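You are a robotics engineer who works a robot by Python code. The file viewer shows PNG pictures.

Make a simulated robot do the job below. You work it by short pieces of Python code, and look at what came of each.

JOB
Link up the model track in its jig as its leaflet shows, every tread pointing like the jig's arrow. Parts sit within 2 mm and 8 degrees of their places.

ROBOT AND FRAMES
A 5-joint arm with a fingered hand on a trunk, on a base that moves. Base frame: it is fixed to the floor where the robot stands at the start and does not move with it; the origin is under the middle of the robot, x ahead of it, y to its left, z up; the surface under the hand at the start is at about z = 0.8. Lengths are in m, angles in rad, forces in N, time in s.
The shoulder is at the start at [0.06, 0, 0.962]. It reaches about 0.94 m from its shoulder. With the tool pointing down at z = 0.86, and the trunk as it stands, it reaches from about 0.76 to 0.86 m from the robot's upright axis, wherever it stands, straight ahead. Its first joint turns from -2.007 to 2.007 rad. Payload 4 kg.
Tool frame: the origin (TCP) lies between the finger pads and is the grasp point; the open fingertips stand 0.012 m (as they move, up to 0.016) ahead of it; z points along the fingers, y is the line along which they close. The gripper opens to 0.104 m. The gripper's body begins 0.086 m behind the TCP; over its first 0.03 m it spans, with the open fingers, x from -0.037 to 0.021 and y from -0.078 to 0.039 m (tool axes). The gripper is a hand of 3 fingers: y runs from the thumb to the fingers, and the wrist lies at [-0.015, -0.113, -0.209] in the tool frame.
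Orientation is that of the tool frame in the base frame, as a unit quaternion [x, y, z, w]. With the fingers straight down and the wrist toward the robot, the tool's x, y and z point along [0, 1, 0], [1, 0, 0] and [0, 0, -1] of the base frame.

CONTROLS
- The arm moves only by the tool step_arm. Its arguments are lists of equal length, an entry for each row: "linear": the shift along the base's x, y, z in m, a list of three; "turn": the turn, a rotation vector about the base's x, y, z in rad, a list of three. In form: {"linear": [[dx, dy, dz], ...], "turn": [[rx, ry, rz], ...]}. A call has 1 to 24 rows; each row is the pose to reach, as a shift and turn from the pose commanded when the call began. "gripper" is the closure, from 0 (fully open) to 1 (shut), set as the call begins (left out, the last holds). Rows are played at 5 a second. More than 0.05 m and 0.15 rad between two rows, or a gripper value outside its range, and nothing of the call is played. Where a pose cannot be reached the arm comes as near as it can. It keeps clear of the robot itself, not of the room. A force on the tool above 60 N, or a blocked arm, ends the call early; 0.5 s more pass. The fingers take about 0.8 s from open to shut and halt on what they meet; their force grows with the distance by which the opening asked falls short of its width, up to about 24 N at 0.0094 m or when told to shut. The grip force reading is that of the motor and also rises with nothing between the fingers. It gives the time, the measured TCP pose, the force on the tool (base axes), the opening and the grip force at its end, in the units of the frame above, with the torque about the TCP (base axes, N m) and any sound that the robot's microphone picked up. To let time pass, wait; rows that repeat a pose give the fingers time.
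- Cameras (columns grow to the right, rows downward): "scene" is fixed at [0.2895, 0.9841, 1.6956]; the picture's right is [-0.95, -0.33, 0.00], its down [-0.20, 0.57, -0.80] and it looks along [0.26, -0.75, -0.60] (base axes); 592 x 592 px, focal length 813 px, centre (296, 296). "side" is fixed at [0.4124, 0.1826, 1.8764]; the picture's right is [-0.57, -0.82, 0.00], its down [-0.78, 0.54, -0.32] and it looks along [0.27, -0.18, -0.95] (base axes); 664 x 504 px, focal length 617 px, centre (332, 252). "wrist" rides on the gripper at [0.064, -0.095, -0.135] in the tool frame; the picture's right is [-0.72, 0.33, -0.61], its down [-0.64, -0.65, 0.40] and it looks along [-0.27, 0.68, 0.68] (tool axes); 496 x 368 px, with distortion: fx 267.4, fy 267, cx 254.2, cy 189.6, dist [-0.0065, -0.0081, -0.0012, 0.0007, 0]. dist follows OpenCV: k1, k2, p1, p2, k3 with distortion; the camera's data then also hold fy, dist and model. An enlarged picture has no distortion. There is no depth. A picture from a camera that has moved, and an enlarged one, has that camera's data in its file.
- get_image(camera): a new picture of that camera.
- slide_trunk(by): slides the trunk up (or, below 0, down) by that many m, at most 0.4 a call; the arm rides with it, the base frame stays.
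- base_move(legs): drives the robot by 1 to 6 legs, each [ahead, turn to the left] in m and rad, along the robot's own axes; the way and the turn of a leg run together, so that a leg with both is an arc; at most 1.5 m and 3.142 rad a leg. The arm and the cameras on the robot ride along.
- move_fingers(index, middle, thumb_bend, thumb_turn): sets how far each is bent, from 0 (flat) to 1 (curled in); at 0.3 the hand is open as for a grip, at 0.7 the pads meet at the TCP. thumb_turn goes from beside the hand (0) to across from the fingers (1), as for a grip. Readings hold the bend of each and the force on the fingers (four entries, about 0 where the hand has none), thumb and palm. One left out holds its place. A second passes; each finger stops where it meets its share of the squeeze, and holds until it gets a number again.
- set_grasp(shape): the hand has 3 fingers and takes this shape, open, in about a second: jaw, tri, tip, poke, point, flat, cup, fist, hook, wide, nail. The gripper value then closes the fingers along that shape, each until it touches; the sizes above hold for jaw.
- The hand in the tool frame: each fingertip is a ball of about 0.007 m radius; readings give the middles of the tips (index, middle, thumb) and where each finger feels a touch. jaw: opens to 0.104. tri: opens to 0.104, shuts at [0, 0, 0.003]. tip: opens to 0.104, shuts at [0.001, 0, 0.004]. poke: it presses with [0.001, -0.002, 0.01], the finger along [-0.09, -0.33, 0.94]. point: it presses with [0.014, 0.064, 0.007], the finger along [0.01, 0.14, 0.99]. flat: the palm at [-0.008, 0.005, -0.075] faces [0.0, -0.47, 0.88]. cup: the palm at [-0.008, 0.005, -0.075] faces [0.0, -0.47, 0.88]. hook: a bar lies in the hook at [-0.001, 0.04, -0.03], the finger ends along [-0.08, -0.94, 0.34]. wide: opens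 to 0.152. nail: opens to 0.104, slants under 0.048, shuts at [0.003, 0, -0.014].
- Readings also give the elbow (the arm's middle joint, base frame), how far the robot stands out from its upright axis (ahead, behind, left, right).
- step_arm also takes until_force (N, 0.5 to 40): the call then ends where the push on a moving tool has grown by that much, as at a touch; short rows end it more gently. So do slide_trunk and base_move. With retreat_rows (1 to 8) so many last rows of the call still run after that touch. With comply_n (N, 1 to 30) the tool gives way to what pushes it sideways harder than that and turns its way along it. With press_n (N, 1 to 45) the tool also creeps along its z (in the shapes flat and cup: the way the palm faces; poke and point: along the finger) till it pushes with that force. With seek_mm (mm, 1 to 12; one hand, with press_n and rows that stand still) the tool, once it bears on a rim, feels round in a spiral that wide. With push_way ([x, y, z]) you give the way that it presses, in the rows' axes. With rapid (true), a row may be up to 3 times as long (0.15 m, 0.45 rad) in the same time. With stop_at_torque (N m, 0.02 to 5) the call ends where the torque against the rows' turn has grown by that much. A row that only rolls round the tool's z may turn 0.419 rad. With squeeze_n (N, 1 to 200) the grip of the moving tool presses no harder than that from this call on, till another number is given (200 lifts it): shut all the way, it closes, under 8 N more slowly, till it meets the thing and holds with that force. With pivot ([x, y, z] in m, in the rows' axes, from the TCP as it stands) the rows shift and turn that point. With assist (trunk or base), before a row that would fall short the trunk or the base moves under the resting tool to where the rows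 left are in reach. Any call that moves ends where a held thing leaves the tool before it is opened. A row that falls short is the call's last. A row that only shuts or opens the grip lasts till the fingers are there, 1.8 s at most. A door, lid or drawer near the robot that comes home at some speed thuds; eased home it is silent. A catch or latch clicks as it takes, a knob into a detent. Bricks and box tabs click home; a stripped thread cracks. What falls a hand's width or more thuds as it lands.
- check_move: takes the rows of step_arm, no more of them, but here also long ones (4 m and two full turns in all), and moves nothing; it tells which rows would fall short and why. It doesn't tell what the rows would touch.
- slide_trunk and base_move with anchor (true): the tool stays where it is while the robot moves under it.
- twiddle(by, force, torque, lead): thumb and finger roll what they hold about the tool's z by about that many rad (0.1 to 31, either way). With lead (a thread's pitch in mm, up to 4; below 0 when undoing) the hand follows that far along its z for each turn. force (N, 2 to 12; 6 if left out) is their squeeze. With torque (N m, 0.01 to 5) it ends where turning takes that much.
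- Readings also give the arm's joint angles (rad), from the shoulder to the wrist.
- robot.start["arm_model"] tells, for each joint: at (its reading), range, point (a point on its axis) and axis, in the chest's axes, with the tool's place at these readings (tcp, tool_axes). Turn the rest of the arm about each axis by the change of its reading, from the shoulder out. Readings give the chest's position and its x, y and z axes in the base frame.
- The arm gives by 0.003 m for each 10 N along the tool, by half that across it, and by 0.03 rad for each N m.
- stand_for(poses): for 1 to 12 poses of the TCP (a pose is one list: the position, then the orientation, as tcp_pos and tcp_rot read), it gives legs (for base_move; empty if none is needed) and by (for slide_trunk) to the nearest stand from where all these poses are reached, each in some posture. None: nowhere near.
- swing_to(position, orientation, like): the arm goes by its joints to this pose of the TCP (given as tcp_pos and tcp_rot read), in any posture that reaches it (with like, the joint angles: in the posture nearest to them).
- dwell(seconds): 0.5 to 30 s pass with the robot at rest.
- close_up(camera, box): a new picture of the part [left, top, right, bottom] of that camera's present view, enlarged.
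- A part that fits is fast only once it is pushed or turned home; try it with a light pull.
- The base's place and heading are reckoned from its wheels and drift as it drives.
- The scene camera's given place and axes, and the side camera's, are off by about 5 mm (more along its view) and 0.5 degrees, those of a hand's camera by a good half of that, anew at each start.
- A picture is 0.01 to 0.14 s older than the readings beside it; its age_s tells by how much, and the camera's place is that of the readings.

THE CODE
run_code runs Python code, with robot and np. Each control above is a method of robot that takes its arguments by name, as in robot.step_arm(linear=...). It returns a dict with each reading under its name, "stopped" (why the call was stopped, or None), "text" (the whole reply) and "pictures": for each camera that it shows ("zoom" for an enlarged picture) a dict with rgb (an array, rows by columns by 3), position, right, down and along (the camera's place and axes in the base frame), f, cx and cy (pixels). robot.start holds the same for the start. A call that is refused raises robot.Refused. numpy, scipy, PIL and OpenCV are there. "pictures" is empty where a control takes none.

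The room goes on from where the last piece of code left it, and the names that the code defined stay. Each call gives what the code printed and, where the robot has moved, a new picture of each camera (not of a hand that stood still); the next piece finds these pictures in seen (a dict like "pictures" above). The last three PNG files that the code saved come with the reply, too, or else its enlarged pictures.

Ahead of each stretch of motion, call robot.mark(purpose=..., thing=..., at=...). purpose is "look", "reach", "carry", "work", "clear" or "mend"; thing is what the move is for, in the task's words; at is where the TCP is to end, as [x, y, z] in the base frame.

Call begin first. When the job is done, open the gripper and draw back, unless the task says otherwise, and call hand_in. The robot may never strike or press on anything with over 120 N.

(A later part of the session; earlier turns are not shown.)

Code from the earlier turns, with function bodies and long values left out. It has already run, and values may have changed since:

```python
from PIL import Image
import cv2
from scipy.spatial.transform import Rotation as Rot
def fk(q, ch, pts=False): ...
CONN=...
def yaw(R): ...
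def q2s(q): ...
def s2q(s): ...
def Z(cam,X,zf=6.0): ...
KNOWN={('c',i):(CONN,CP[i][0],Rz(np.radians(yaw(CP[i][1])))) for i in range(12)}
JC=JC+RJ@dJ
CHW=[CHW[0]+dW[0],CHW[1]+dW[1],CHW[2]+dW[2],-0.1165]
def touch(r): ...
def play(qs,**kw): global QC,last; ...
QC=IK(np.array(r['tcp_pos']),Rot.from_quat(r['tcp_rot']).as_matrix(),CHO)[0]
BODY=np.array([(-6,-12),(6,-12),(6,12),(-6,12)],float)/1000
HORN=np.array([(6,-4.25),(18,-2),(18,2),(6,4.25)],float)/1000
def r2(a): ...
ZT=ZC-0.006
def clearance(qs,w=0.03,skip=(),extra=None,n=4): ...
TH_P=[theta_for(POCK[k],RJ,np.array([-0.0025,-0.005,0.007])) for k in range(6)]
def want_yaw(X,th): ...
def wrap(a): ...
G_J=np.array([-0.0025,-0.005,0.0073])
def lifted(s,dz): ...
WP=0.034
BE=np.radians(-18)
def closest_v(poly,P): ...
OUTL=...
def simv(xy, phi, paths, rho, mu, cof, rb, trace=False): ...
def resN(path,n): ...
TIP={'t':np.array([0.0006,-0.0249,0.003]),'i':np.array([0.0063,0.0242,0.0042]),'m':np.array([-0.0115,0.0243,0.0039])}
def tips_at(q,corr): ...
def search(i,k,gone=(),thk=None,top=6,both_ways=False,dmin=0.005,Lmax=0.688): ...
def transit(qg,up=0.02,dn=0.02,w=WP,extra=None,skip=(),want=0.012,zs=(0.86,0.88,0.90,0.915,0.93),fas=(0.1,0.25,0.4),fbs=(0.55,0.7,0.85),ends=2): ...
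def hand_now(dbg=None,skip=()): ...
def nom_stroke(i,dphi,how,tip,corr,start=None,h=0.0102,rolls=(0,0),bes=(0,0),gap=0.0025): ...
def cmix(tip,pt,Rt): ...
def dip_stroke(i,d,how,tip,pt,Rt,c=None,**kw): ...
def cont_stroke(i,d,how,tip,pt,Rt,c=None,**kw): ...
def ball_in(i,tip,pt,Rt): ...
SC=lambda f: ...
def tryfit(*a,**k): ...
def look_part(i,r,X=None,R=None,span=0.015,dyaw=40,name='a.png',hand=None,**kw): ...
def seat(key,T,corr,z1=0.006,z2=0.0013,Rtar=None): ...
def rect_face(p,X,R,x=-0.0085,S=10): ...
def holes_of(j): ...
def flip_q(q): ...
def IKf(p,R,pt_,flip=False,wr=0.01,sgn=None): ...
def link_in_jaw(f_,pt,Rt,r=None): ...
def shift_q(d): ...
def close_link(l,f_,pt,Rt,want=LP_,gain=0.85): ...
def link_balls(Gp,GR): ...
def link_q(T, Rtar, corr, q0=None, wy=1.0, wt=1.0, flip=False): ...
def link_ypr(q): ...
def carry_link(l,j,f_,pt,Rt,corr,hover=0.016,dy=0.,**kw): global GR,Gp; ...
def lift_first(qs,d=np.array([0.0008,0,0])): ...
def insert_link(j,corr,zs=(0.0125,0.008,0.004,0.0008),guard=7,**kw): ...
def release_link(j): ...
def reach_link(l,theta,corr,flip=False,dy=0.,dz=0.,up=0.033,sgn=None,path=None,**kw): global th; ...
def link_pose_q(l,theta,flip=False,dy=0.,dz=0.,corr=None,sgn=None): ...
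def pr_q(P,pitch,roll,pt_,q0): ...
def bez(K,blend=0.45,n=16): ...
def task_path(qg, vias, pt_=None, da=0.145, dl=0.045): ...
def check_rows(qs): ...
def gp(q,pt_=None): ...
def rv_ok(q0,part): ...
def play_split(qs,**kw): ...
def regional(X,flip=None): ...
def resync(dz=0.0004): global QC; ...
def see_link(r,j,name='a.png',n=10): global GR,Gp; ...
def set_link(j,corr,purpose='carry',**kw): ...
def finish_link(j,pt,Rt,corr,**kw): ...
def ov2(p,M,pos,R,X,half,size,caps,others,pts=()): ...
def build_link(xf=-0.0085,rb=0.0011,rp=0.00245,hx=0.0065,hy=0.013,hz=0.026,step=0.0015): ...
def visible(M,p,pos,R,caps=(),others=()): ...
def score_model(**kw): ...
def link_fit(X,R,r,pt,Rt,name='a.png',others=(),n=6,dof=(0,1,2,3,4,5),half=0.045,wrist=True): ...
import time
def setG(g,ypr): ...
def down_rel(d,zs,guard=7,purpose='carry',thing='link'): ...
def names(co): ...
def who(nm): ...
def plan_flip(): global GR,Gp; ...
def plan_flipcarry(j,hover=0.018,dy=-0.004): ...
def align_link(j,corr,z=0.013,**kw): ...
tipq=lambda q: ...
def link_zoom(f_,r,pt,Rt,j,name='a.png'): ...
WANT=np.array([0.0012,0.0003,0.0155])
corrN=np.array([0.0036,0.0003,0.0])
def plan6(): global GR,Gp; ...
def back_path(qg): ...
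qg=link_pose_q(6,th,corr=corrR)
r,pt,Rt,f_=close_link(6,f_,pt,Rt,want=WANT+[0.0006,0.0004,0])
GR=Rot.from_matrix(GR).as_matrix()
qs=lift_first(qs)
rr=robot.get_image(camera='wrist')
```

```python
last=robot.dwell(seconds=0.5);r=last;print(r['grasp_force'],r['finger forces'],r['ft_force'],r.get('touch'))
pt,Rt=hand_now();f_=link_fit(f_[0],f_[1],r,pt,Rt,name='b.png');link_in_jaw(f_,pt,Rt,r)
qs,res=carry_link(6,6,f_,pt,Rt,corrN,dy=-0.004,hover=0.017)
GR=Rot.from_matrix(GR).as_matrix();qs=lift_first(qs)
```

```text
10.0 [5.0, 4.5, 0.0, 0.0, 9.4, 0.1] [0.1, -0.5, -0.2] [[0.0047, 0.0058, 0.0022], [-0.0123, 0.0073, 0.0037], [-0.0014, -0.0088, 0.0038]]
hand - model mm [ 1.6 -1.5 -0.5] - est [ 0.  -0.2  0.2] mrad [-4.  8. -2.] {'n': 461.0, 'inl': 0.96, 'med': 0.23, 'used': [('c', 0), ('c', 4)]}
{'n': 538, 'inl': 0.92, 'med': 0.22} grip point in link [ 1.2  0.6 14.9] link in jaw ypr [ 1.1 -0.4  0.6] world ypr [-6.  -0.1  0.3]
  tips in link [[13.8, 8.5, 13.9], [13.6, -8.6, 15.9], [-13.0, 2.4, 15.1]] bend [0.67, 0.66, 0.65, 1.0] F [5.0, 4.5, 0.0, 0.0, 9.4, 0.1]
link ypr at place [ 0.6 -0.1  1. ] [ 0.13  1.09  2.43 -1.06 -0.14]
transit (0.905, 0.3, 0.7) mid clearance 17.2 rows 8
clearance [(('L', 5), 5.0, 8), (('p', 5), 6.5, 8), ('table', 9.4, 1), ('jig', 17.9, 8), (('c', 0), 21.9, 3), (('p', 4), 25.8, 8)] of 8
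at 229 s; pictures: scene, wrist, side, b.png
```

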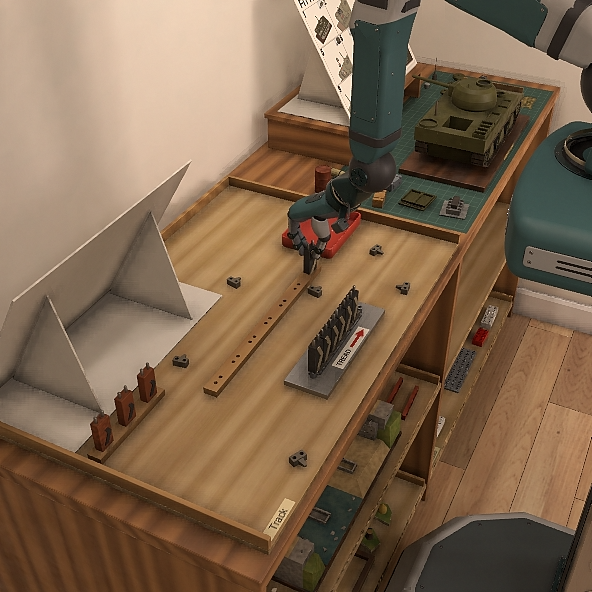

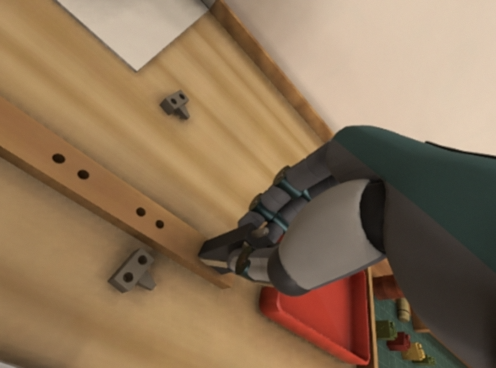

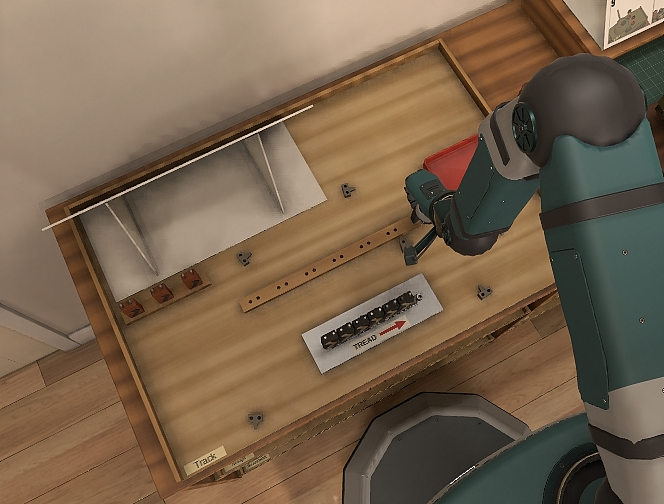

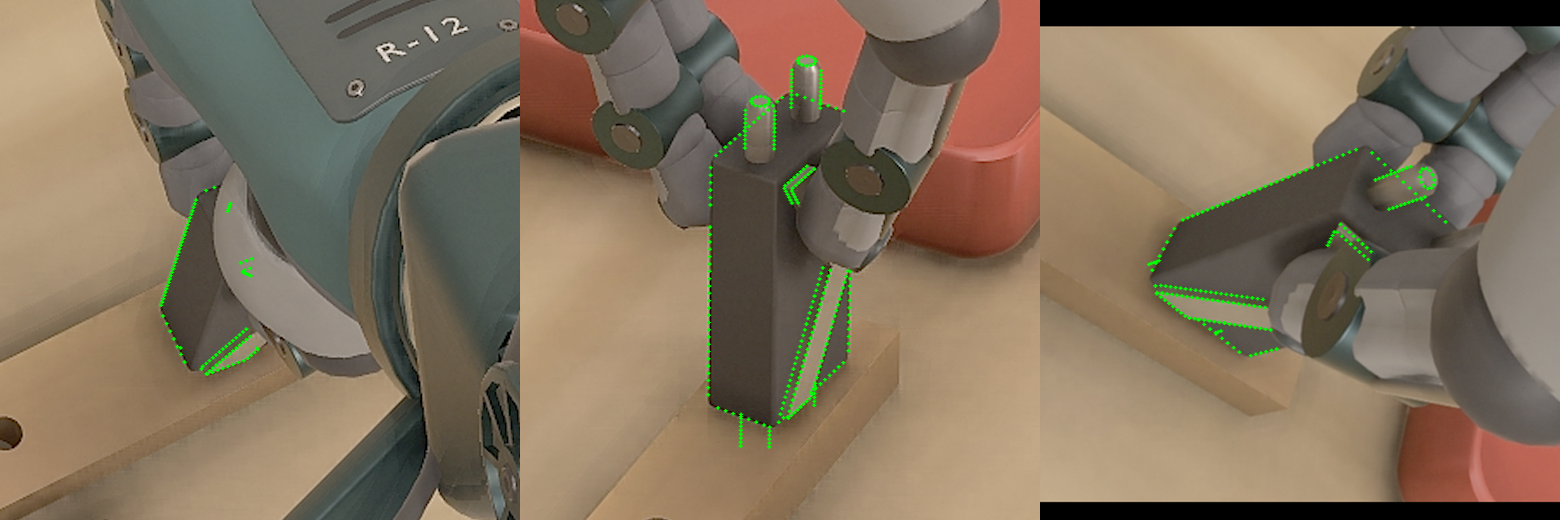

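```python
robot.mark(purpose='carry',thing='link',at=fk(qs[-1],CHW)[0].tolist())
r=play(qs);touch(r);pt,Rt,f_,D=see_link(r,6);link_zoom(f_,r,pt,Rt,6,name='b.png');print(JC,holes_of(6))
```

```text
t 230.8 rows 9 meas-cmd mm [ 0.4 -0.9  1.6] mrad [-1.  2. -3.] F [-0.2, 0.7, -0.2] fing [5.4, 4.3, 0.1, 0.0, 9.8, 0.0]
touch [[0.0059, 0.0067, 0.003], [-0.0107, 0.0065, 0.0032], [0.0, -0.009, 0.003]]
hand - model mm [ 2.4 -0.5  0.1] - est [-0.3 -0.2 -0.7] mrad [-3.  3. -3.] {'n': 2141.0, 'inl': 0.77, 'med': 0.38, 'used': [('L', 3), ('c', 3), ('j', -0.1), ('L', 1), ('c', 4)]}
{'n': 485, 'inl': 0.88, 'med': 0.22} grip point in link [ 1.3  0.3 14.6] link in jaw ypr [-1.2 -0.8  1.2] world ypr [-1.8 -0.3  1.4]
  tips in link [[13.6, 8.7, 13.3], [14.0, -8.3, 15.6], [-13.0, 3.7, 14.7]] bend [0.67, 0.66, 0.65, 1.0] F [5.4, 4.3, 0.1, 0.0, 9.8, 0.0]
  pin tips from holes (x,y,z mm) [[-0.8, -4.1, 7.0], [-1.3, -4.3, 6.3]]
[ 0.5613 -0.0058  0.8381] [[ 0.5514 -0.0819  0.8378]
 [ 0.5495 -0.0965  0.8381]]
at 231 s; pictures: scene, wrist, side, a.png, b.png
```

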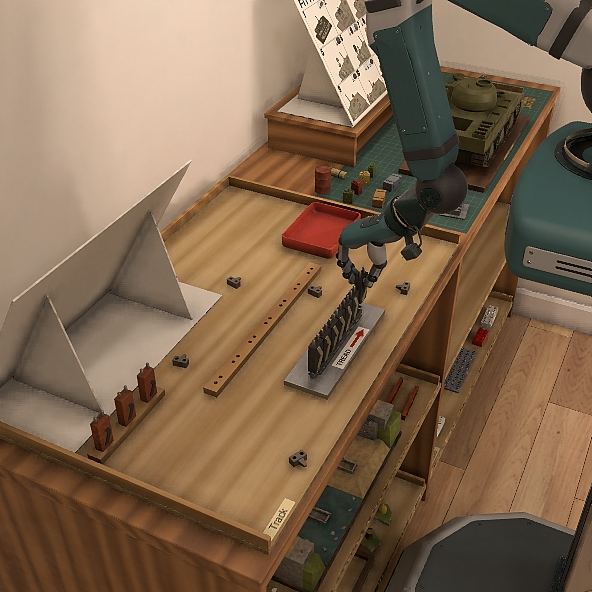

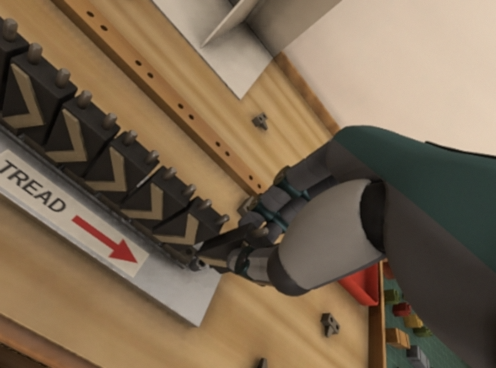

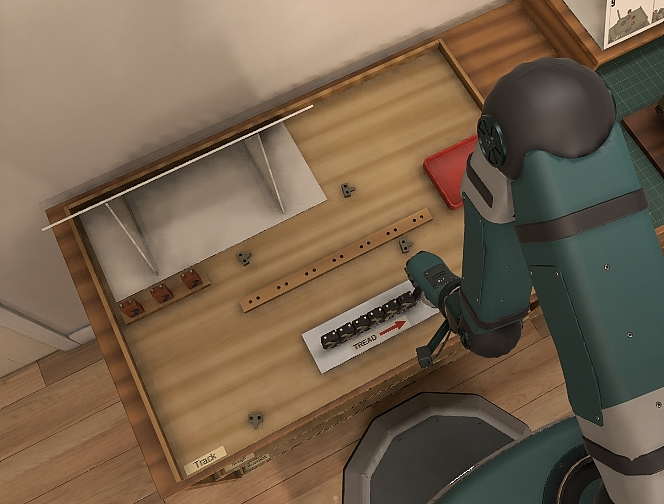

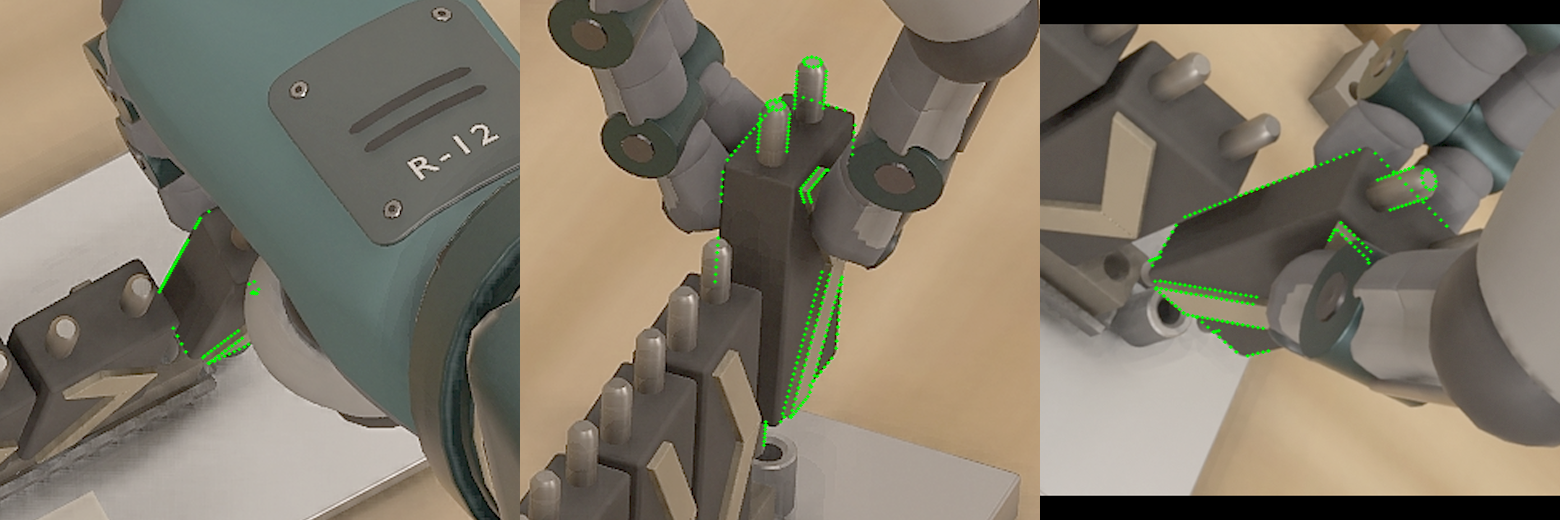

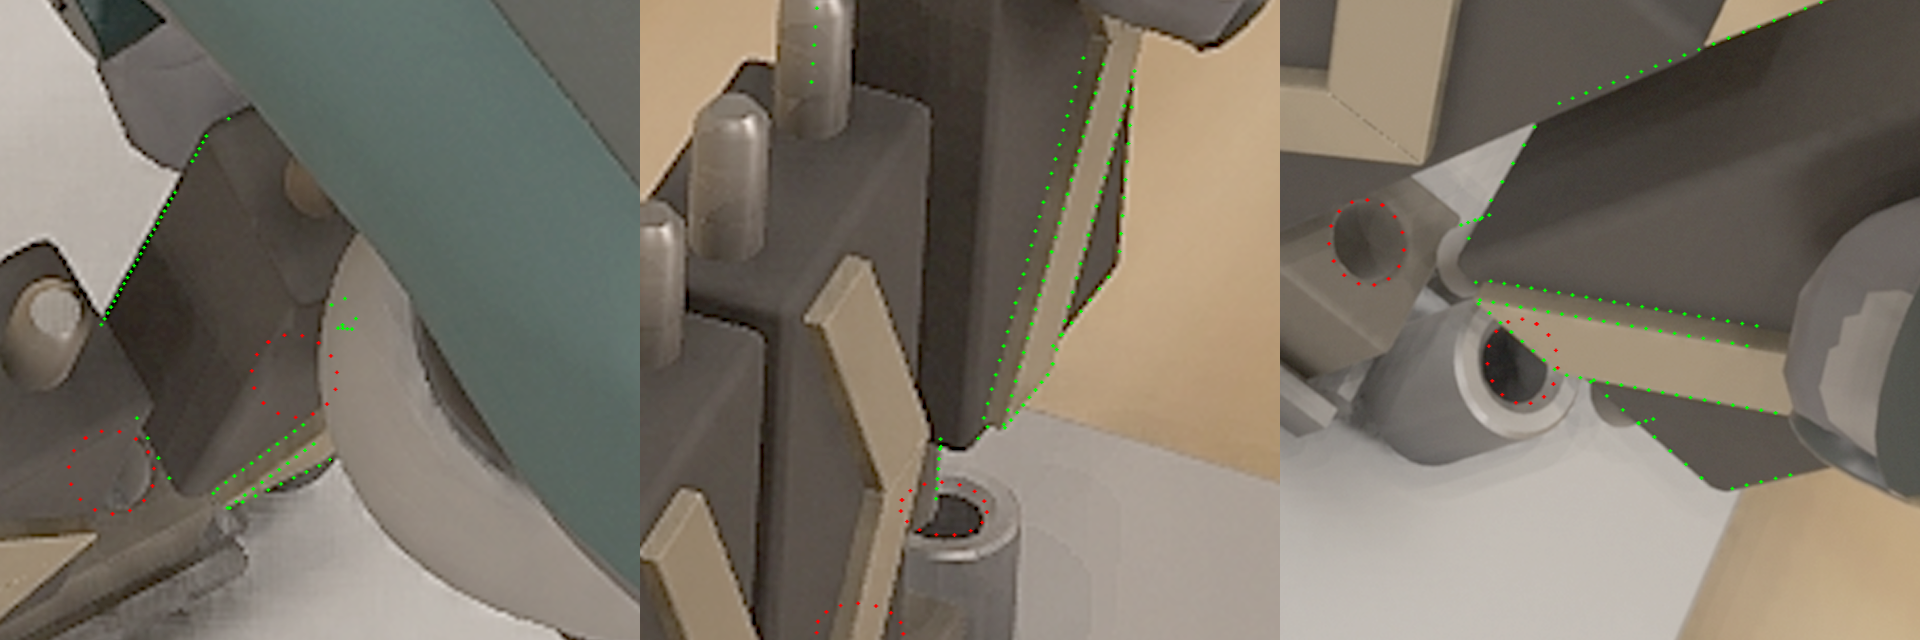

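```python
GR=Rot.from_matrix(GR).as_matrix()
r,pt,Rt,f_,D=align_link(6,np.array([0.0024,-0.0005,0.0002]),z=0.0125);link_zoom(f_,r,pt,Rt,6,name='a.png')
```

```text
ypr [ 0.5 -0.1  0.7] [ 0.114  1.104  2.415 -1.052 -0.167]
t 231.7 rows 2 meas-cmd mm [ 1.6 -1.6 -1. ] mrad [-3. -3.  2.] F [-1.2, -0.4, -0.2] fing [5.4, 4.3, 0.1, 0.0, 9.8, 0.0]
hand - model mm [ 3.4 -0.5 -0.6] - est [-0.1  0.   0.5] mrad [-3.  0. -2.] {'n': 2086.0, 'inl': 0.81, 'med': 0.36, 'used': [('L', 3), ('c', 3), ('p', 0), ('j', -0.1), ('c', 4)]}
{'n': 417, 'inl': 0.9, 'med': 0.3} grip point in link [ 2.  -0.2 14.6] link in jaw ypr [-1.4 -0.9  1.6] world ypr [ 0.1 -0.2  0.9]
  tips in link [[14.2, 8.2, 13.3], [14.7, -8.8, 15.6], [-12.3, 3.0, 14.7]] bend [0.67, 0.66, 0.65, 1.0] F [5.4, 4.3, 0.1, 0.0, 9.8, 0.0]
  pin tips from holes (x,y,z mm) [[0.4, 1.0, 1.2], [0.4, 0.8, 0.6]]
at 232 s; pictures: scene, wrist, side, b.png, a.png
```

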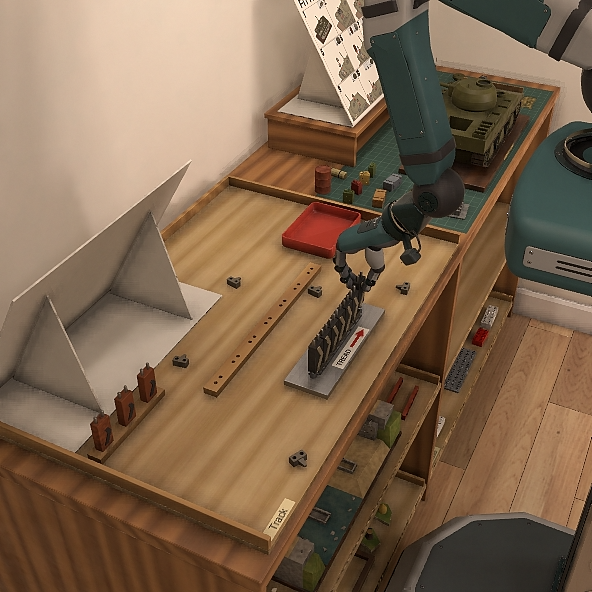

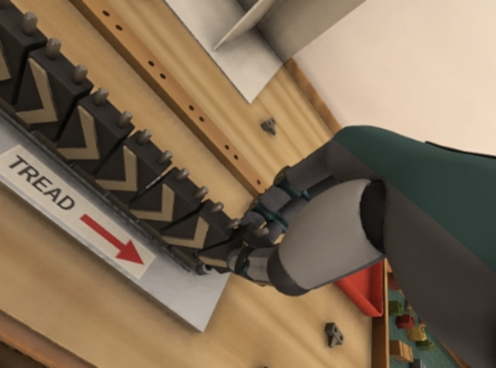

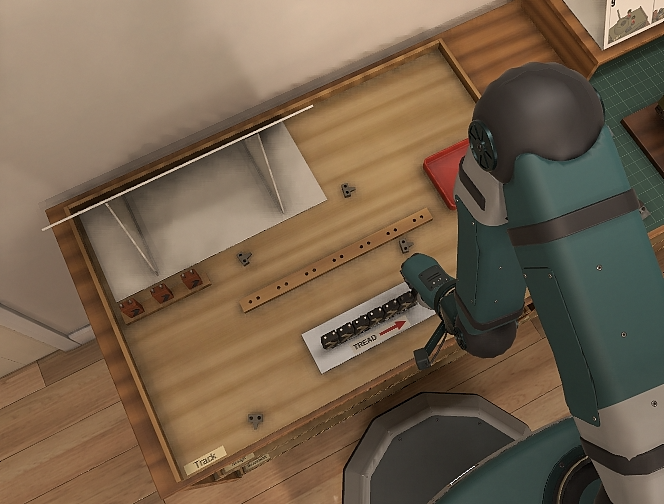

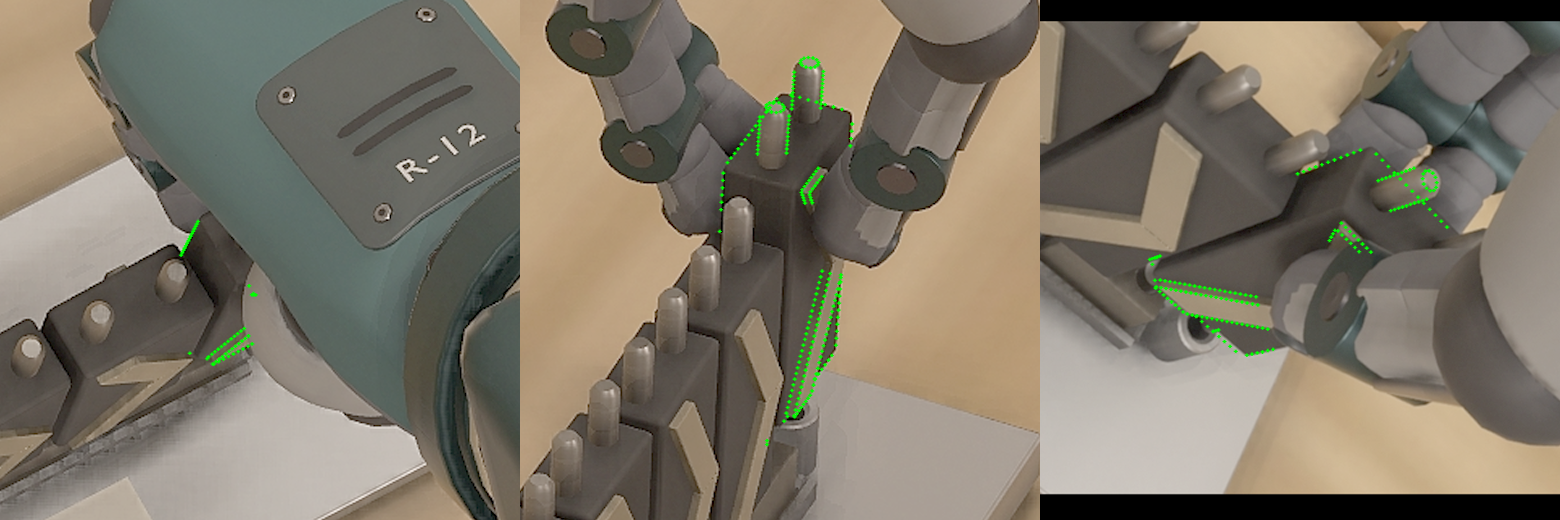

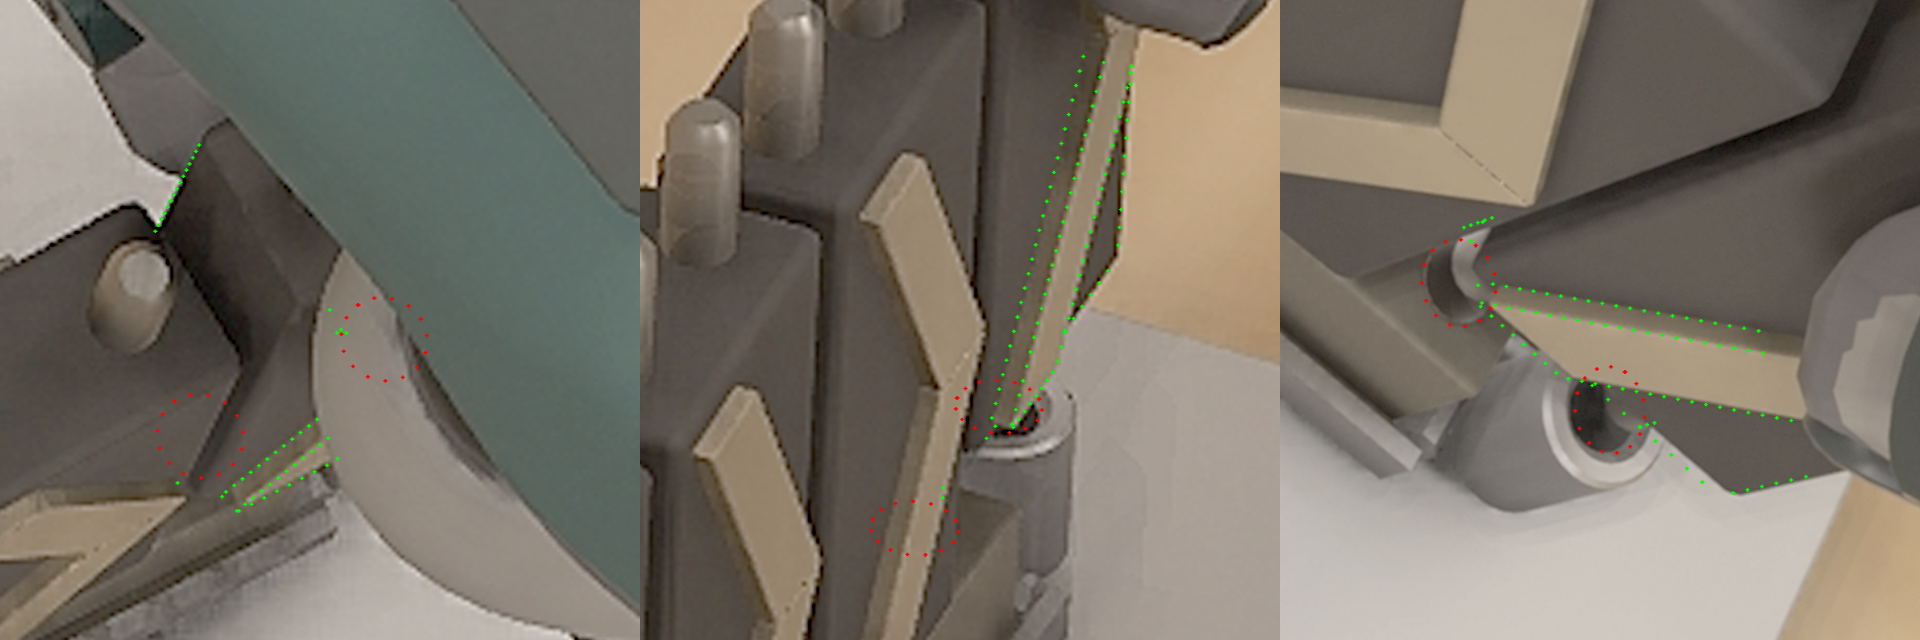

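```python
r=down_rel((-0.0004,-0.0004),(-0.001,-0.004,-0.008,-0.0116))
pt,Rt,f_,D=see_link(r,6,name='c.png')
if D[:,2].max()<-7.5: r,pt,Rt=release_link(6)
else: link_zoom(f_,r,pt,Rt,6)
```

```text
t 232.8 rows 4 meas-cmd mm [ 2.1 -1.1  0.5] mrad [-1. -2.  2.] F [0.1, 0.1, -0.1] fing [5.0, 4.6, 0.0, 0.0, 9.8, 0.1]
touch [[0.0063, 0.0067, 0.0041], [-0.0107, 0.0076, 0.0044], [0.0011, -0.0088, 0.003]]
hand - model mm [ 3.3  0.1 -0. ] - est [-1.2  0.3 -0.3] mrad [-3. -2. -1.] {'n': 2734.0, 'inl': 0.79, 'med': 0.39, 'used': [('L', 3), ('c', 3), ('p', 0), ('L', 5), ('j', -0.05)]}
{'n': 395, 'inl': 0.95, 'med': 0.19} grip point in link [ 1.4  0.2 14.6] link in jaw ypr [-1.7 -0.5  0.8] world ypr [-0.2  0.2  0.1]
  tips in link [[13.6, 8.8, 13.5], [14.2, -8.3, 15.6], [-12.9, 3.4, 14.7]] bend [0.67, 0.66, 0.65, 1.0] F [5.0, 4.6, 0.0, 0.0, 9.8, 0.1]
  pin tips from holes (x,y,z mm) [[0.2, 0.0, -10.0], [0.1, -0.2, -10.4]]
t 234.0 rows 1 meas-cmd mm [ 1.9 -1.1  0.7] mrad [-2. -0.  2.] F [-0.4, -1.2, 0.3] fing [0.0, 0.0, 0.0, 0.0, 0.0, 0.0]
hand - model mm [3.2 0.1 0.1] - est [-0.5  0.1 -0.1] mrad [-3. -1. -1.] {'n': 2948.0, 'inl': 0.76, 'med': 0.41, 'used': [('L', 3), ('c', 3), ('j', 0.05), ('L', 5), ('L', 1)]}
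{'n': 535, 'inl': 0.95, 'med': 0.18} off target (jig axes) mm [-0.03 -0.06  0.25] ypr [ 1. -0.  0.]
at 234 s; pictures: scene, wrist, side, c.png, a.png
```

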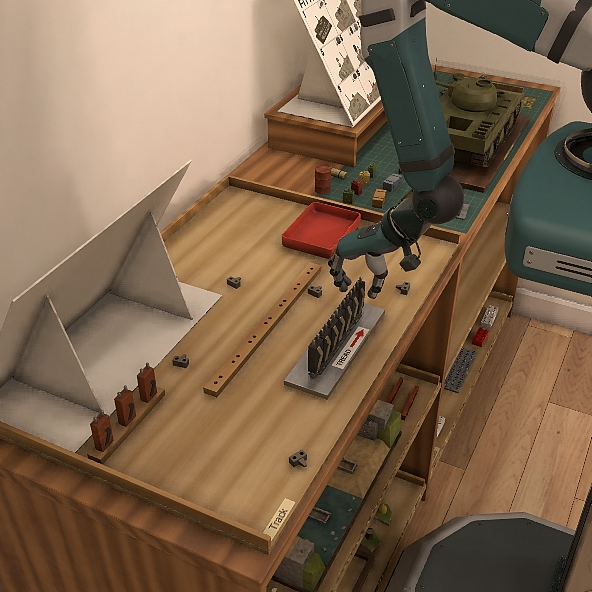

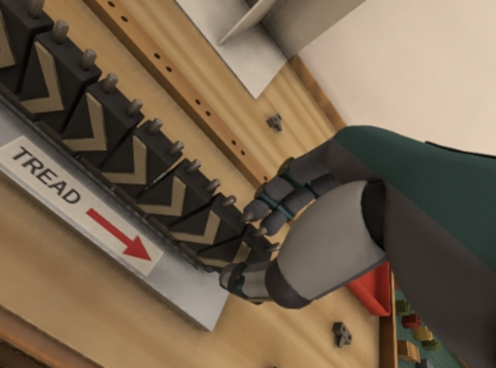

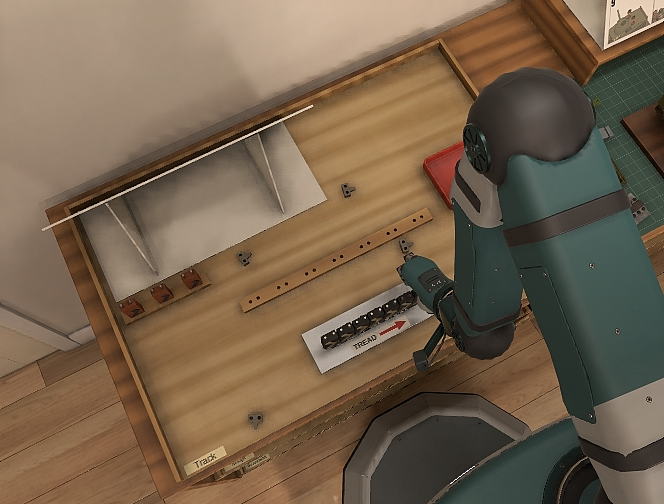

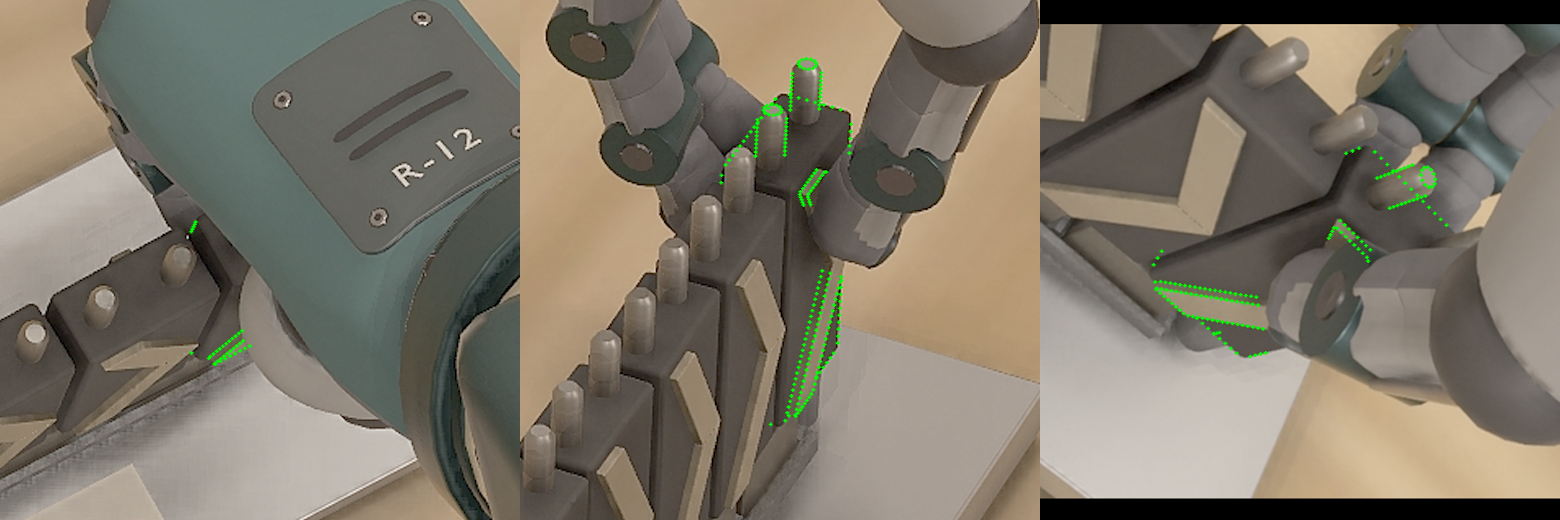

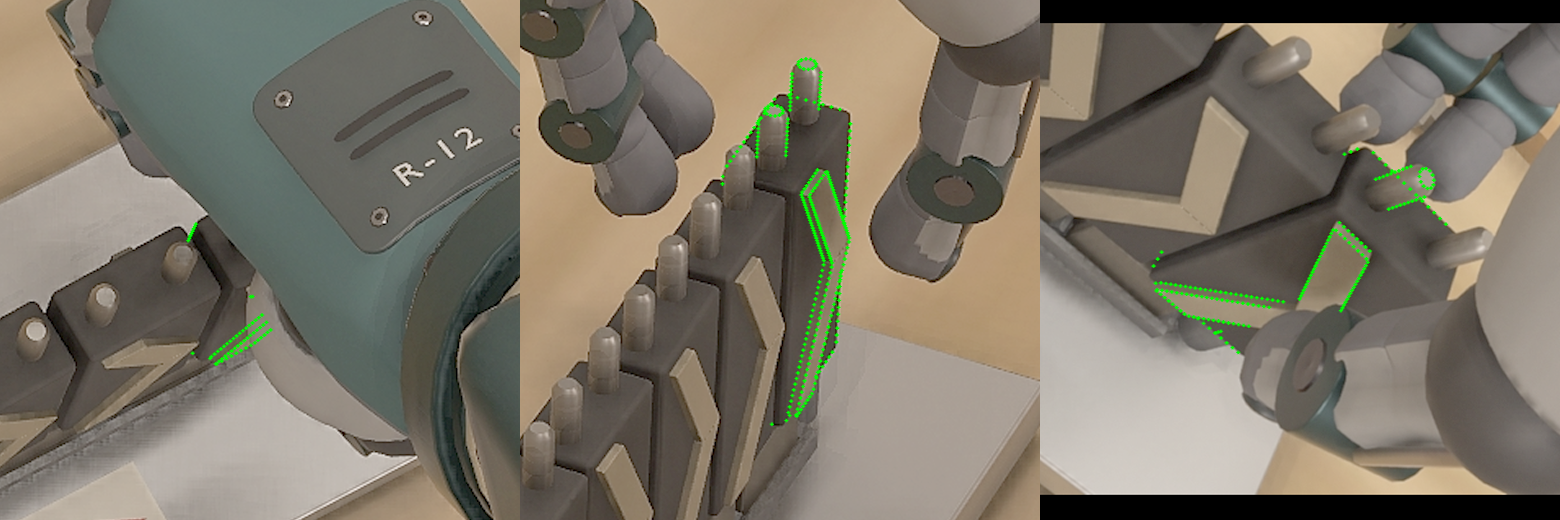

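```python
print(TH_P,G_J,TIP,np.degrees(BE))
```

```text
[0.2187893107293356, 0.16435316621055926, 0.11047631335748055, 0.05698936979617816, 0.0037334727095175045, -0.04944419843680291] [-0.0025 -0.005   0.0073] {'t': array([ 0.0006, -0.0249,  0.003 ]), 'i': array([0.0063, 0.0242, 0.0042]), 'm': array([-0.0115,  0.0243,  0.0039])} -18.0
at 234 s; pictures: none, as the robot has not moved
```

```python
t0=time.time()
for i_ in (0,2,3,4,5,11):
    X_i,Rp_=KNOWN[('c',i_)][1:]
    print(i_,X_i.round(3),[round(np.degrees(wrap(want_yaw(X_i,min(TH_P[k_],np.radians(9.7)))-np.radians(yaw(Rp_))))) for k_ in range(6)])
search(2,1,top=4);print(time.time()-t0)
```

```text
0 [ 0.642 -0.135  0.82 ] [78, 78, 83, 87, 92, 96]
2 [ 0.49  -0.199  0.82 ] [-49, -48, -44, -39, -34, -30]
3 [ 0.573 -0.301  0.82 ] [146, 147, 151, 155, 160, 164]
4 [ 0.792 -0.113  0.82 ] [86, 86, 90, 95, 99, 104]
5 [0.788 0.117 0.82 ] [87, 87, 92, 96, 100, 105]
11 [0.542 0.247 0.82 ] [-124, -123, -119, -115, -110, -106]
conn 2 gone () turn -48
   0.046 [('horn', 'm', -48)] 10.4 self0 0.363 [ 0.482 -0.21 ]
   0.051 [('front', 't', -48)] 11.2 self0 0.384 [ 0.51  -0.207]
   0.07 [('horn', 't', -48)] 38.2 self0 0.389 [ 0.482 -0.21 ]
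   0.073 [('back', 'i', -48)] 8.7 self0 0.356 [ 0.473 -0.189]
3.480855941772461
at 234 s; pictures: none, as the robot has not moved
```

```python
cap_=np.radians(9.7)
search(0,2,top=8);search(4,1,gone=(0,),top=5);search(5,0,gone=(0,4),thk=cap_,top=5);search(11,4,gone=(0,4,5),top=5);search(3,3,gone=(0,4,5),top=5,both_ways=True);search(2,5,gone=(0,4,5,3),top=4)
def top_map():
    p=robot.get_image(camera='side')['pictures']['side']
    Image.fromarray(Z('side',KNOWN[('c',0)][1])['rgb']).save('a.png')
top_map()
```

```text
conn 0 gone () turn 83
   0.143 [('back', 'i', 83)] -1.3 self0 0.43 [ 0.628 -0.107]
   0.191 [('back', 'm', 83)] -5.2 self0 0.43 [ 0.628 -0.107]
   0.192 [('horn', 'm', 83)] -7.8 hand0 0.452 [ 0.661 -0.122]
   0.195 [('front', 't', 83)] -7.5 grasp 0.463 [ 0.654 -0.168]
   0.198 [('horn', 'i', 83)] -7.5 grasp 0.452 [ 0.661 -0.122]
   0.209 [('back', 't', 83)] -5.3 hand0 0.468 [ 0.628 -0.107]
   0.217 [('horn', 't', 83)] -7.8 hand0 0.482 [ 0.661 -0.122]
   0.226 [('front', 'm', 83)] -7.8 hand0 0.457 [ 0.654 -0.168]
conn 4 gone (0,) turn 86
   0.07 [('front', 't', 86)] 11.2 self0 0.578 [ 0.804 -0.146]
   0.076 [('horn', 'i', 86)] 12.6 self0 0.567 [ 0.811 -0.099]
   0.09 [('horn', 't', 86)] 21.2 self0 0.602 [ 0.811 -0.099]
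   0.101 [('front', 'm', 86)] 5.6 self0 0.569 [ 0.804 -0.146]
   0.108 [('back', 't', 86)] 41.4 self0 0.586 [ 0.777 -0.083]
conn 5 gone (0, 4) turn 87
   0.071 [('front', 't', 87)] 11.2 self0 0.581 [0.812 0.09 ]
   0.077 [('horn', 'i', 87)] 7.0 hand0 0.571 [0.801 0.136]
   0.09 [('horn', 't', 87)] 20.9 self0 0.606 [0.801 0.136]
   0.109 [('back', 't', 87)] 10.0 grasp 0.59 [0.764 0.138]
   0.125 [('horn', 't', 61), ('front', 't', 26)] 11.0 self1 0.598 [0.812 0.125]
conn 11 gone (0, 4, 5) turn -110
   0.087 [('horn', 'm', -110)] 11.9 self0 0.441 [0.57  0.243]
   0.09 [('front', 't', -110)] 11.0 self0 0.452 [0.538 0.29 ]
   0.106 [('horn', 't', -110)] 17.5 self0 0.469 [0.57  0.243]
   0.125 [('back', 't', -110)] 38.2 self0 0.451 [0.541 0.208]
   0.142 [('horn', 't', -77), ('front', 't', -33)] 11.3 self1 0.463 [0.572 0.262]
conn 3 gone (0, 4, 5) turn 155
   0.175 [('front', 'm', 155)] 2.0 self0 0.458 [ 0.543 -0.343]
   0.189 [('back', 'i', 155)] -1.3 self0 0.452 [ 0.596 -0.26 ]
   0.193 [('front', 'm', 39), ('horn', 'i', 117)] 9.8 self1 0.459 [ 0.585 -0.3  ]
   0.194 [('front', 'm', 109), ('horn', 'i', 47)] 13.9 self0 0.445 [ 0.548 -0.315]
   0.195 [('front', 'm', 86), ('horn', 'i', 70)] 13.9 self0 0.445 [ 0.558 -0.305]
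conn 2 gone (0, 4, 5, 3) turn -30
   0.03 [('front', 't', -30)] 11.2 self0 0.377 [ 0.504 -0.202]
   0.039 [('horn', 'm', -30)] 13.7 self0 0.364 [ 0.486 -0.206]
   0.057 [('horn', 't', -30)] 38.2 self0 0.389 [ 0.486 -0.206]
   0.058 [('back', 'i', -30)] 8.7 self0 0.357 [ 0.479 -0.194]
at 234 s; pictures: a.png
```

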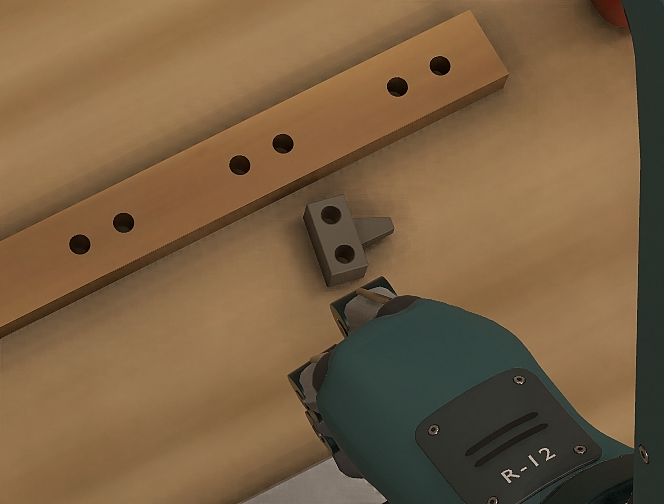

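```python
print(BODY,HORN,OUTL)
print(regional(KNOWN[('c',0)][1],flip=False)[:3]*1000)
```

```text
[[-0.006 -0.012]
 [ 0.006 -0.012]
 [ 0.006  0.012]
 [-0.006  0.012]] [[ 0.006  -0.0043]
 [ 0.018  -0.002 ]
 [ 0.018   0.002 ]
 [ 0.006   0.0043]] [[-0.006  -0.012 ]
 [ 0.006  -0.012 ]
 [ 0.006  -0.0043]
 [ 0.018  -0.002 ]
 [ 0.018   0.002 ]
 [ 0.006   0.0043]
 [ 0.006   0.012 ]
 [-0.006   0.012 ]]
[ 2.8946 -0.3234 -0.0767]
at 234 s; pictures: none, as the robot has not moved
```

```python
P_=CONN['P'];m_=P_[:,0]>0.0075;print('horn z',P_[m_,2].min(),P_[m_,2].max(),'tip z',P_[P_[:,0]>0.017,2].min(),P_[P_[:,0]>0.017,2].max())
def gap3(P,xy,phi,hz=0.009):
    pl=(r2(-phi)@(P[:2]-xy[:2]))[None];out=[]
    for poly,z in ((BODY,0.012),(HORN,hz)):
        d,_=closest_v(poly,pl);ins=cv2.pointPolygonTest((poly*1000).astype(np.float32),tuple(map(float,pl[0]*1000)),False)>0
        out.append(np.hypot(0 if ins else d[0],max(P[2]-ZT-z,0))-0.0072)
    return min(out)
def report(SP,skip=()):
    global QC
    n=len(SP['qs'])-1;Pf=resN(resN(SP['W'],n+1),4*n*6+1);one=np.ones(1)
    _,_,tr=simv(SP['X'][None,:2],np.array([SP['phi0']]),Pf[:,None,:],0.017*one,0.1*one,0.001*one,0.007,trace=True)
    qq=[a+(b-a)*t for a,b in zip(SP['qs'][:-1],SP['qs'][1:]) for t in (0.25,0.5,0.75,1)]
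    for k in TIP:
        if k!=SP['tip']: print('  ',k,[round(1000*float(gap3(tips_at(q,SP['corr'])[k],t[0,:2],t[0,2])),1) for q,t in zip(qq,tr[5::6])][1::2])
    print('   turn',[round(np.degrees(t[0,2]-SP['phi0'])) for t in tr[5::6]][1::2])
    keep=QC;QC=SP['qs'][0]
    try: clearance(SP['qs'][1:],WP,skip=[('c',SP['i'])]+list(skip),n=5)
    finally: QC=keep
c0=np.array([0.0029,-0.0003,-0.0001])
for rl in ((0,0),(0,8),(0,-8),(8,8),(-8,-8)):
    print('rolls',rl);SP=nom_stroke(0,np.radians(83),'back','i',c0,rolls=rl,h=0.0115);report(SP)
```

```text
horn z -0.003700069406203848 0.003700069406203848 tip z -0.002144359614639741 0.002144359614639741
rolls (0, 0)
len 59.0 turn 80.1 +- 10.7 ends [ 0.6314 -0.1023] ball in part [13.  10.2] +- [6.8 2.5]
   t [21.0, 20.4, 19.6, 18.9, 18.2, 17.1, 15.9, 14.5, 13.6, 12.8, 12.7, 12.7, 13.5, 14.4, 15.8, 17.4, 19.1, 20.5]
   m [8.6, 7.5, 6.7, 6.0, 5.2, 4.6, 3.9, 3.2, 2.4, 1.6, 0.7, -0.2, -0.9, -1.6, -2.0, -2.2, -2.0, -2.0]
   turn [1, 6, 11, 16, 21, 25, 30, 35, 40, 44, 49, 54, 59, 64, 69, 73, 78, 83]
clearance [('jig', -0.2, 9), ('rack', 1.6, 4), ('table', 4.3, 9), (('L', 6), 8.8, 9), (('p', 5), 10.7, 9)] of 9
rolls (0, 8)
len 59.0 turn 80.1 +- 10.7 ends [ 0.6314 -0.1023] ball in part [13.  10.2] +- [6.8 2.5]
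   t [20.8, 20.1, 19.3, 18.5, 17.6, 16.1, 14.6, 13.4, 12.8, 12.6, 13.1, 14.0, 15.5, 17.2, 19.1, 20.7, 21.9, 22.7]
   m [8.4, 7.2, 6.3, 5.5, 4.6, 3.8, 3.0, 2.1, 1.0, -0.0, -1.1, -2.0, -2.7, -3.1, -2.9, -2.9, -2.9, -3.2]
   turn [1, 6, 11, 16, 21, 25, 30, 35, 40, 44, 49, 54, 59, 64, 69, 73, 78, 83]
clearance [('jig', -0.2, 9), ('rack', 1.6, 4), ('table', 1.9, 9), (('L', 5), 8.1, 9), (('L', 6), 8.4, 9)] of 9
rolls (0, -8)
len 59.0 turn 80.1 +- 10.7 ends [ 0.6314 -0.1023] ball in part [13.  10.2] +- [6.8 2.5]
   t [21.1, 20.6, 19.9, 19.2, 18.8, 18.0, 17.2, 16.0, 14.9, 13.8, 13.2, 12.7, 12.7, 12.8, 13.5, 14.2, 15.4, 16.7]
   m [8.7, 7.8, 7.1, 6.5, 5.9, 5.3, 4.8, 4.2, 3.7, 3.2, 2.6, 1.9, 1.3, 0.7, 0.2, -0.3, -0.5, -0.6]
   turn [1, 6, 11, 16, 21, 25, 30, 35, 40, 44, 49, 54, 59, 64, 69, 73, 78, 83]
clearance [('jig', 1.1, 9), ('rack', 1.5, 4), ('table', 4.3, 1), (('L', 6), 9.2, 9), (('p', 5), 13.2, 9)] of 9
rolls (8, 8)
len 59.0 turn 80.1 +- 10.7 ends [ 0.6314 -0.1023] ball in part [13.  10.2] +- [6.8 2.5]
   t [18.7, 18.6, 17.8, 16.6, 15.3, 14.0, 13.2, 12.6, 12.7, 13.0, 13.8, 14.9, 16.4, 18.1, 19.7, 21.0, 22.0, 22.7]
   m [6.2, 5.2, 4.4, 3.8, 3.1, 2.3, 1.5, 0.6, -0.3, -1.3, -2.1, -2.8, -3.1, -3.2, -2.9, -3.0, -2.9, -3.2]
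   turn [1, 6, 11, 16, 21, 25, 30, 35, 40, 44, 49, 54, 59, 64, 69, 73, 78, 83]
clearance [('jig', -0.2, 9), ('rack', 1.6, 4), ('table', 1.9, 9), (('L', 5), 8.1, 9), (('L', 6), 8.4, 9)] of 9
rolls (-8, -8)
len 59.0 turn 80.1 +- 10.7 ends [ 0.6314 -0.1023] ball in part [13.  10.2] +- [6.8 2.5]
   t [24.4, 23.3, 22.1, 20.8, 20.0, 19.1, 18.6, 17.6, 16.6, 15.1, 14.0, 13.1, 12.7, 12.6, 13.2, 14.0, 15.2, 16.7]
   m [10.9, 9.8, 9.0, 8.4, 7.6, 6.9, 6.2, 5.6, 4.9, 4.3, 3.6, 2.9, 2.1, 1.4, 0.7, 0.1, -0.3, -0.6]
   turn [1, 6, 11, 16, 21, 25, 30, 35, 40, 44, 49, 54, 59, 64, 69, 73, 78, 83]
clearance [('jig', 1.1, 9), ('rack', 1.3, 4), ('table', 4.3, 9), (('L', 6), 9.2, 9), (('p', 5), 13.2, 9)] of 9
at 234 s; pictures: none, as the robot has not moved
```

```python
SP=nom_stroke(0,np.radians(83),'back','i',c0,rolls=(-5,-13),bes=(0,10),h=0.011);report(SP)
print([q.round(2) for q in SP['qs'][::3]])
SP=nom_stroke(0,np.radians(45),'back','i',c0,rolls=(-5,-9),bes=(0,5),h=0.011);report(SP)
qh=s2q(lifted(q2s(SP['qs'][0]),0.016));ap=transit(qh,up=0.036,dn=0.02,ends=3,want=0.008,zs=(0.86,0.88,0.90,0.915,0.93));res=clearance(ap,WP,n=6)
for q in ap: print(gp(q).round(3),q.round(2))
```

```text
len 59.0 turn 80.1 +- 10.7 ends [ 0.6314 -0.1023] ball in part [13.  10.2] +- [6.8 2.5]
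   t [23.2, 22.5, 21.6, 20.6, 19.9, 19.2, 18.9, 18.2, 17.6, 16.6, 15.7, 14.7, 14.1, 13.6, 13.6, 13.6, 14.0, 14.5]
   m [10.1, 9.1, 8.5, 8.0, 7.4, 6.9, 6.3, 5.8, 5.3, 4.9, 4.4, 4.0, 3.6, 3.1, 2.6, 2.2, 1.7, 1.3]
   turn [1, 6, 11, 16, 21, 25, 30, 35, 40, 44, 49, 54, 59, 64, 69, 73, 78, 83]
clearance [('rack', 0.4, 5), ('table', 3.8, 2), ('jig', 8.5, 9), (('L', 6), 18.6, 9), (('p', 5), 25.7, 9)] of 9
[array([ 0.23,  1.25,  2.05, -0.81, -0.14]), array([ 0.18,  1.23,  2.02, -0.71, -0.24]), array([ 0.13,  1.21,  2.02, -0.64, -0.35]), array([ 0.09,  1.2 ,  2.04, -0.61, -0.47])]
len 33.1 turn 44.4 +- 2.7 ends [ 0.6422 -0.1153] ball in part [13.  10.8] +- [1.1 1.8]
   t [23.2, 22.4, 21.5, 20.4, 19.8, 19.1, 18.7, 18.0, 17.2, 16.1]
   m [10.1, 9.1, 8.4, 7.9, 7.2, 6.7, 6.1, 5.6, 5.1, 4.6]
   turn [1, 6, 11, 16, 21, 26, 31, 35, 40, 45]
clearance [('rack', 0.6, 4), ('table', 3.8, 2), ('jig', 11.9, 1), (('L', 6), 27.7, 5), (('p', 5), 37.7, 5)] of 5
transit (0.86, 0.4, 0.55) mid clearance 12.1 rows 7
clearance [(('L', 6), -4.3, 3), (('L', 5), 7.5, 1), (('c', 0), 7.8, 7), ('rack', 14.5, 7), ('table', 19.8, 7), ('jig', 19.9, 7)] of 7
[ 0.549 -0.089  0.895] [ 0.11  1.09  2.43 -1.05 -0.17]
[ 0.563 -0.1    0.905] [ 0.14  1.04  2.41 -0.97 -0.16]
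[ 0.59  -0.124  0.885] [ 0.18  1.08  2.28 -0.89 -0.15]
[ 0.608 -0.143  0.871] [ 0.21  1.12  2.19 -0.82 -0.15]
[ 0.618 -0.154  0.861] [ 0.23  1.15  2.13 -0.79 -0.14]
[ 0.619 -0.155  0.85 ] [ 0.23  1.18  2.1  -0.8  -0.14]
[ 0.619 -0.155  0.843] [ 0.23  1.21  2.09 -0.8  -0.14]
at 234 s; pictures: none, as the robot has not moved
```

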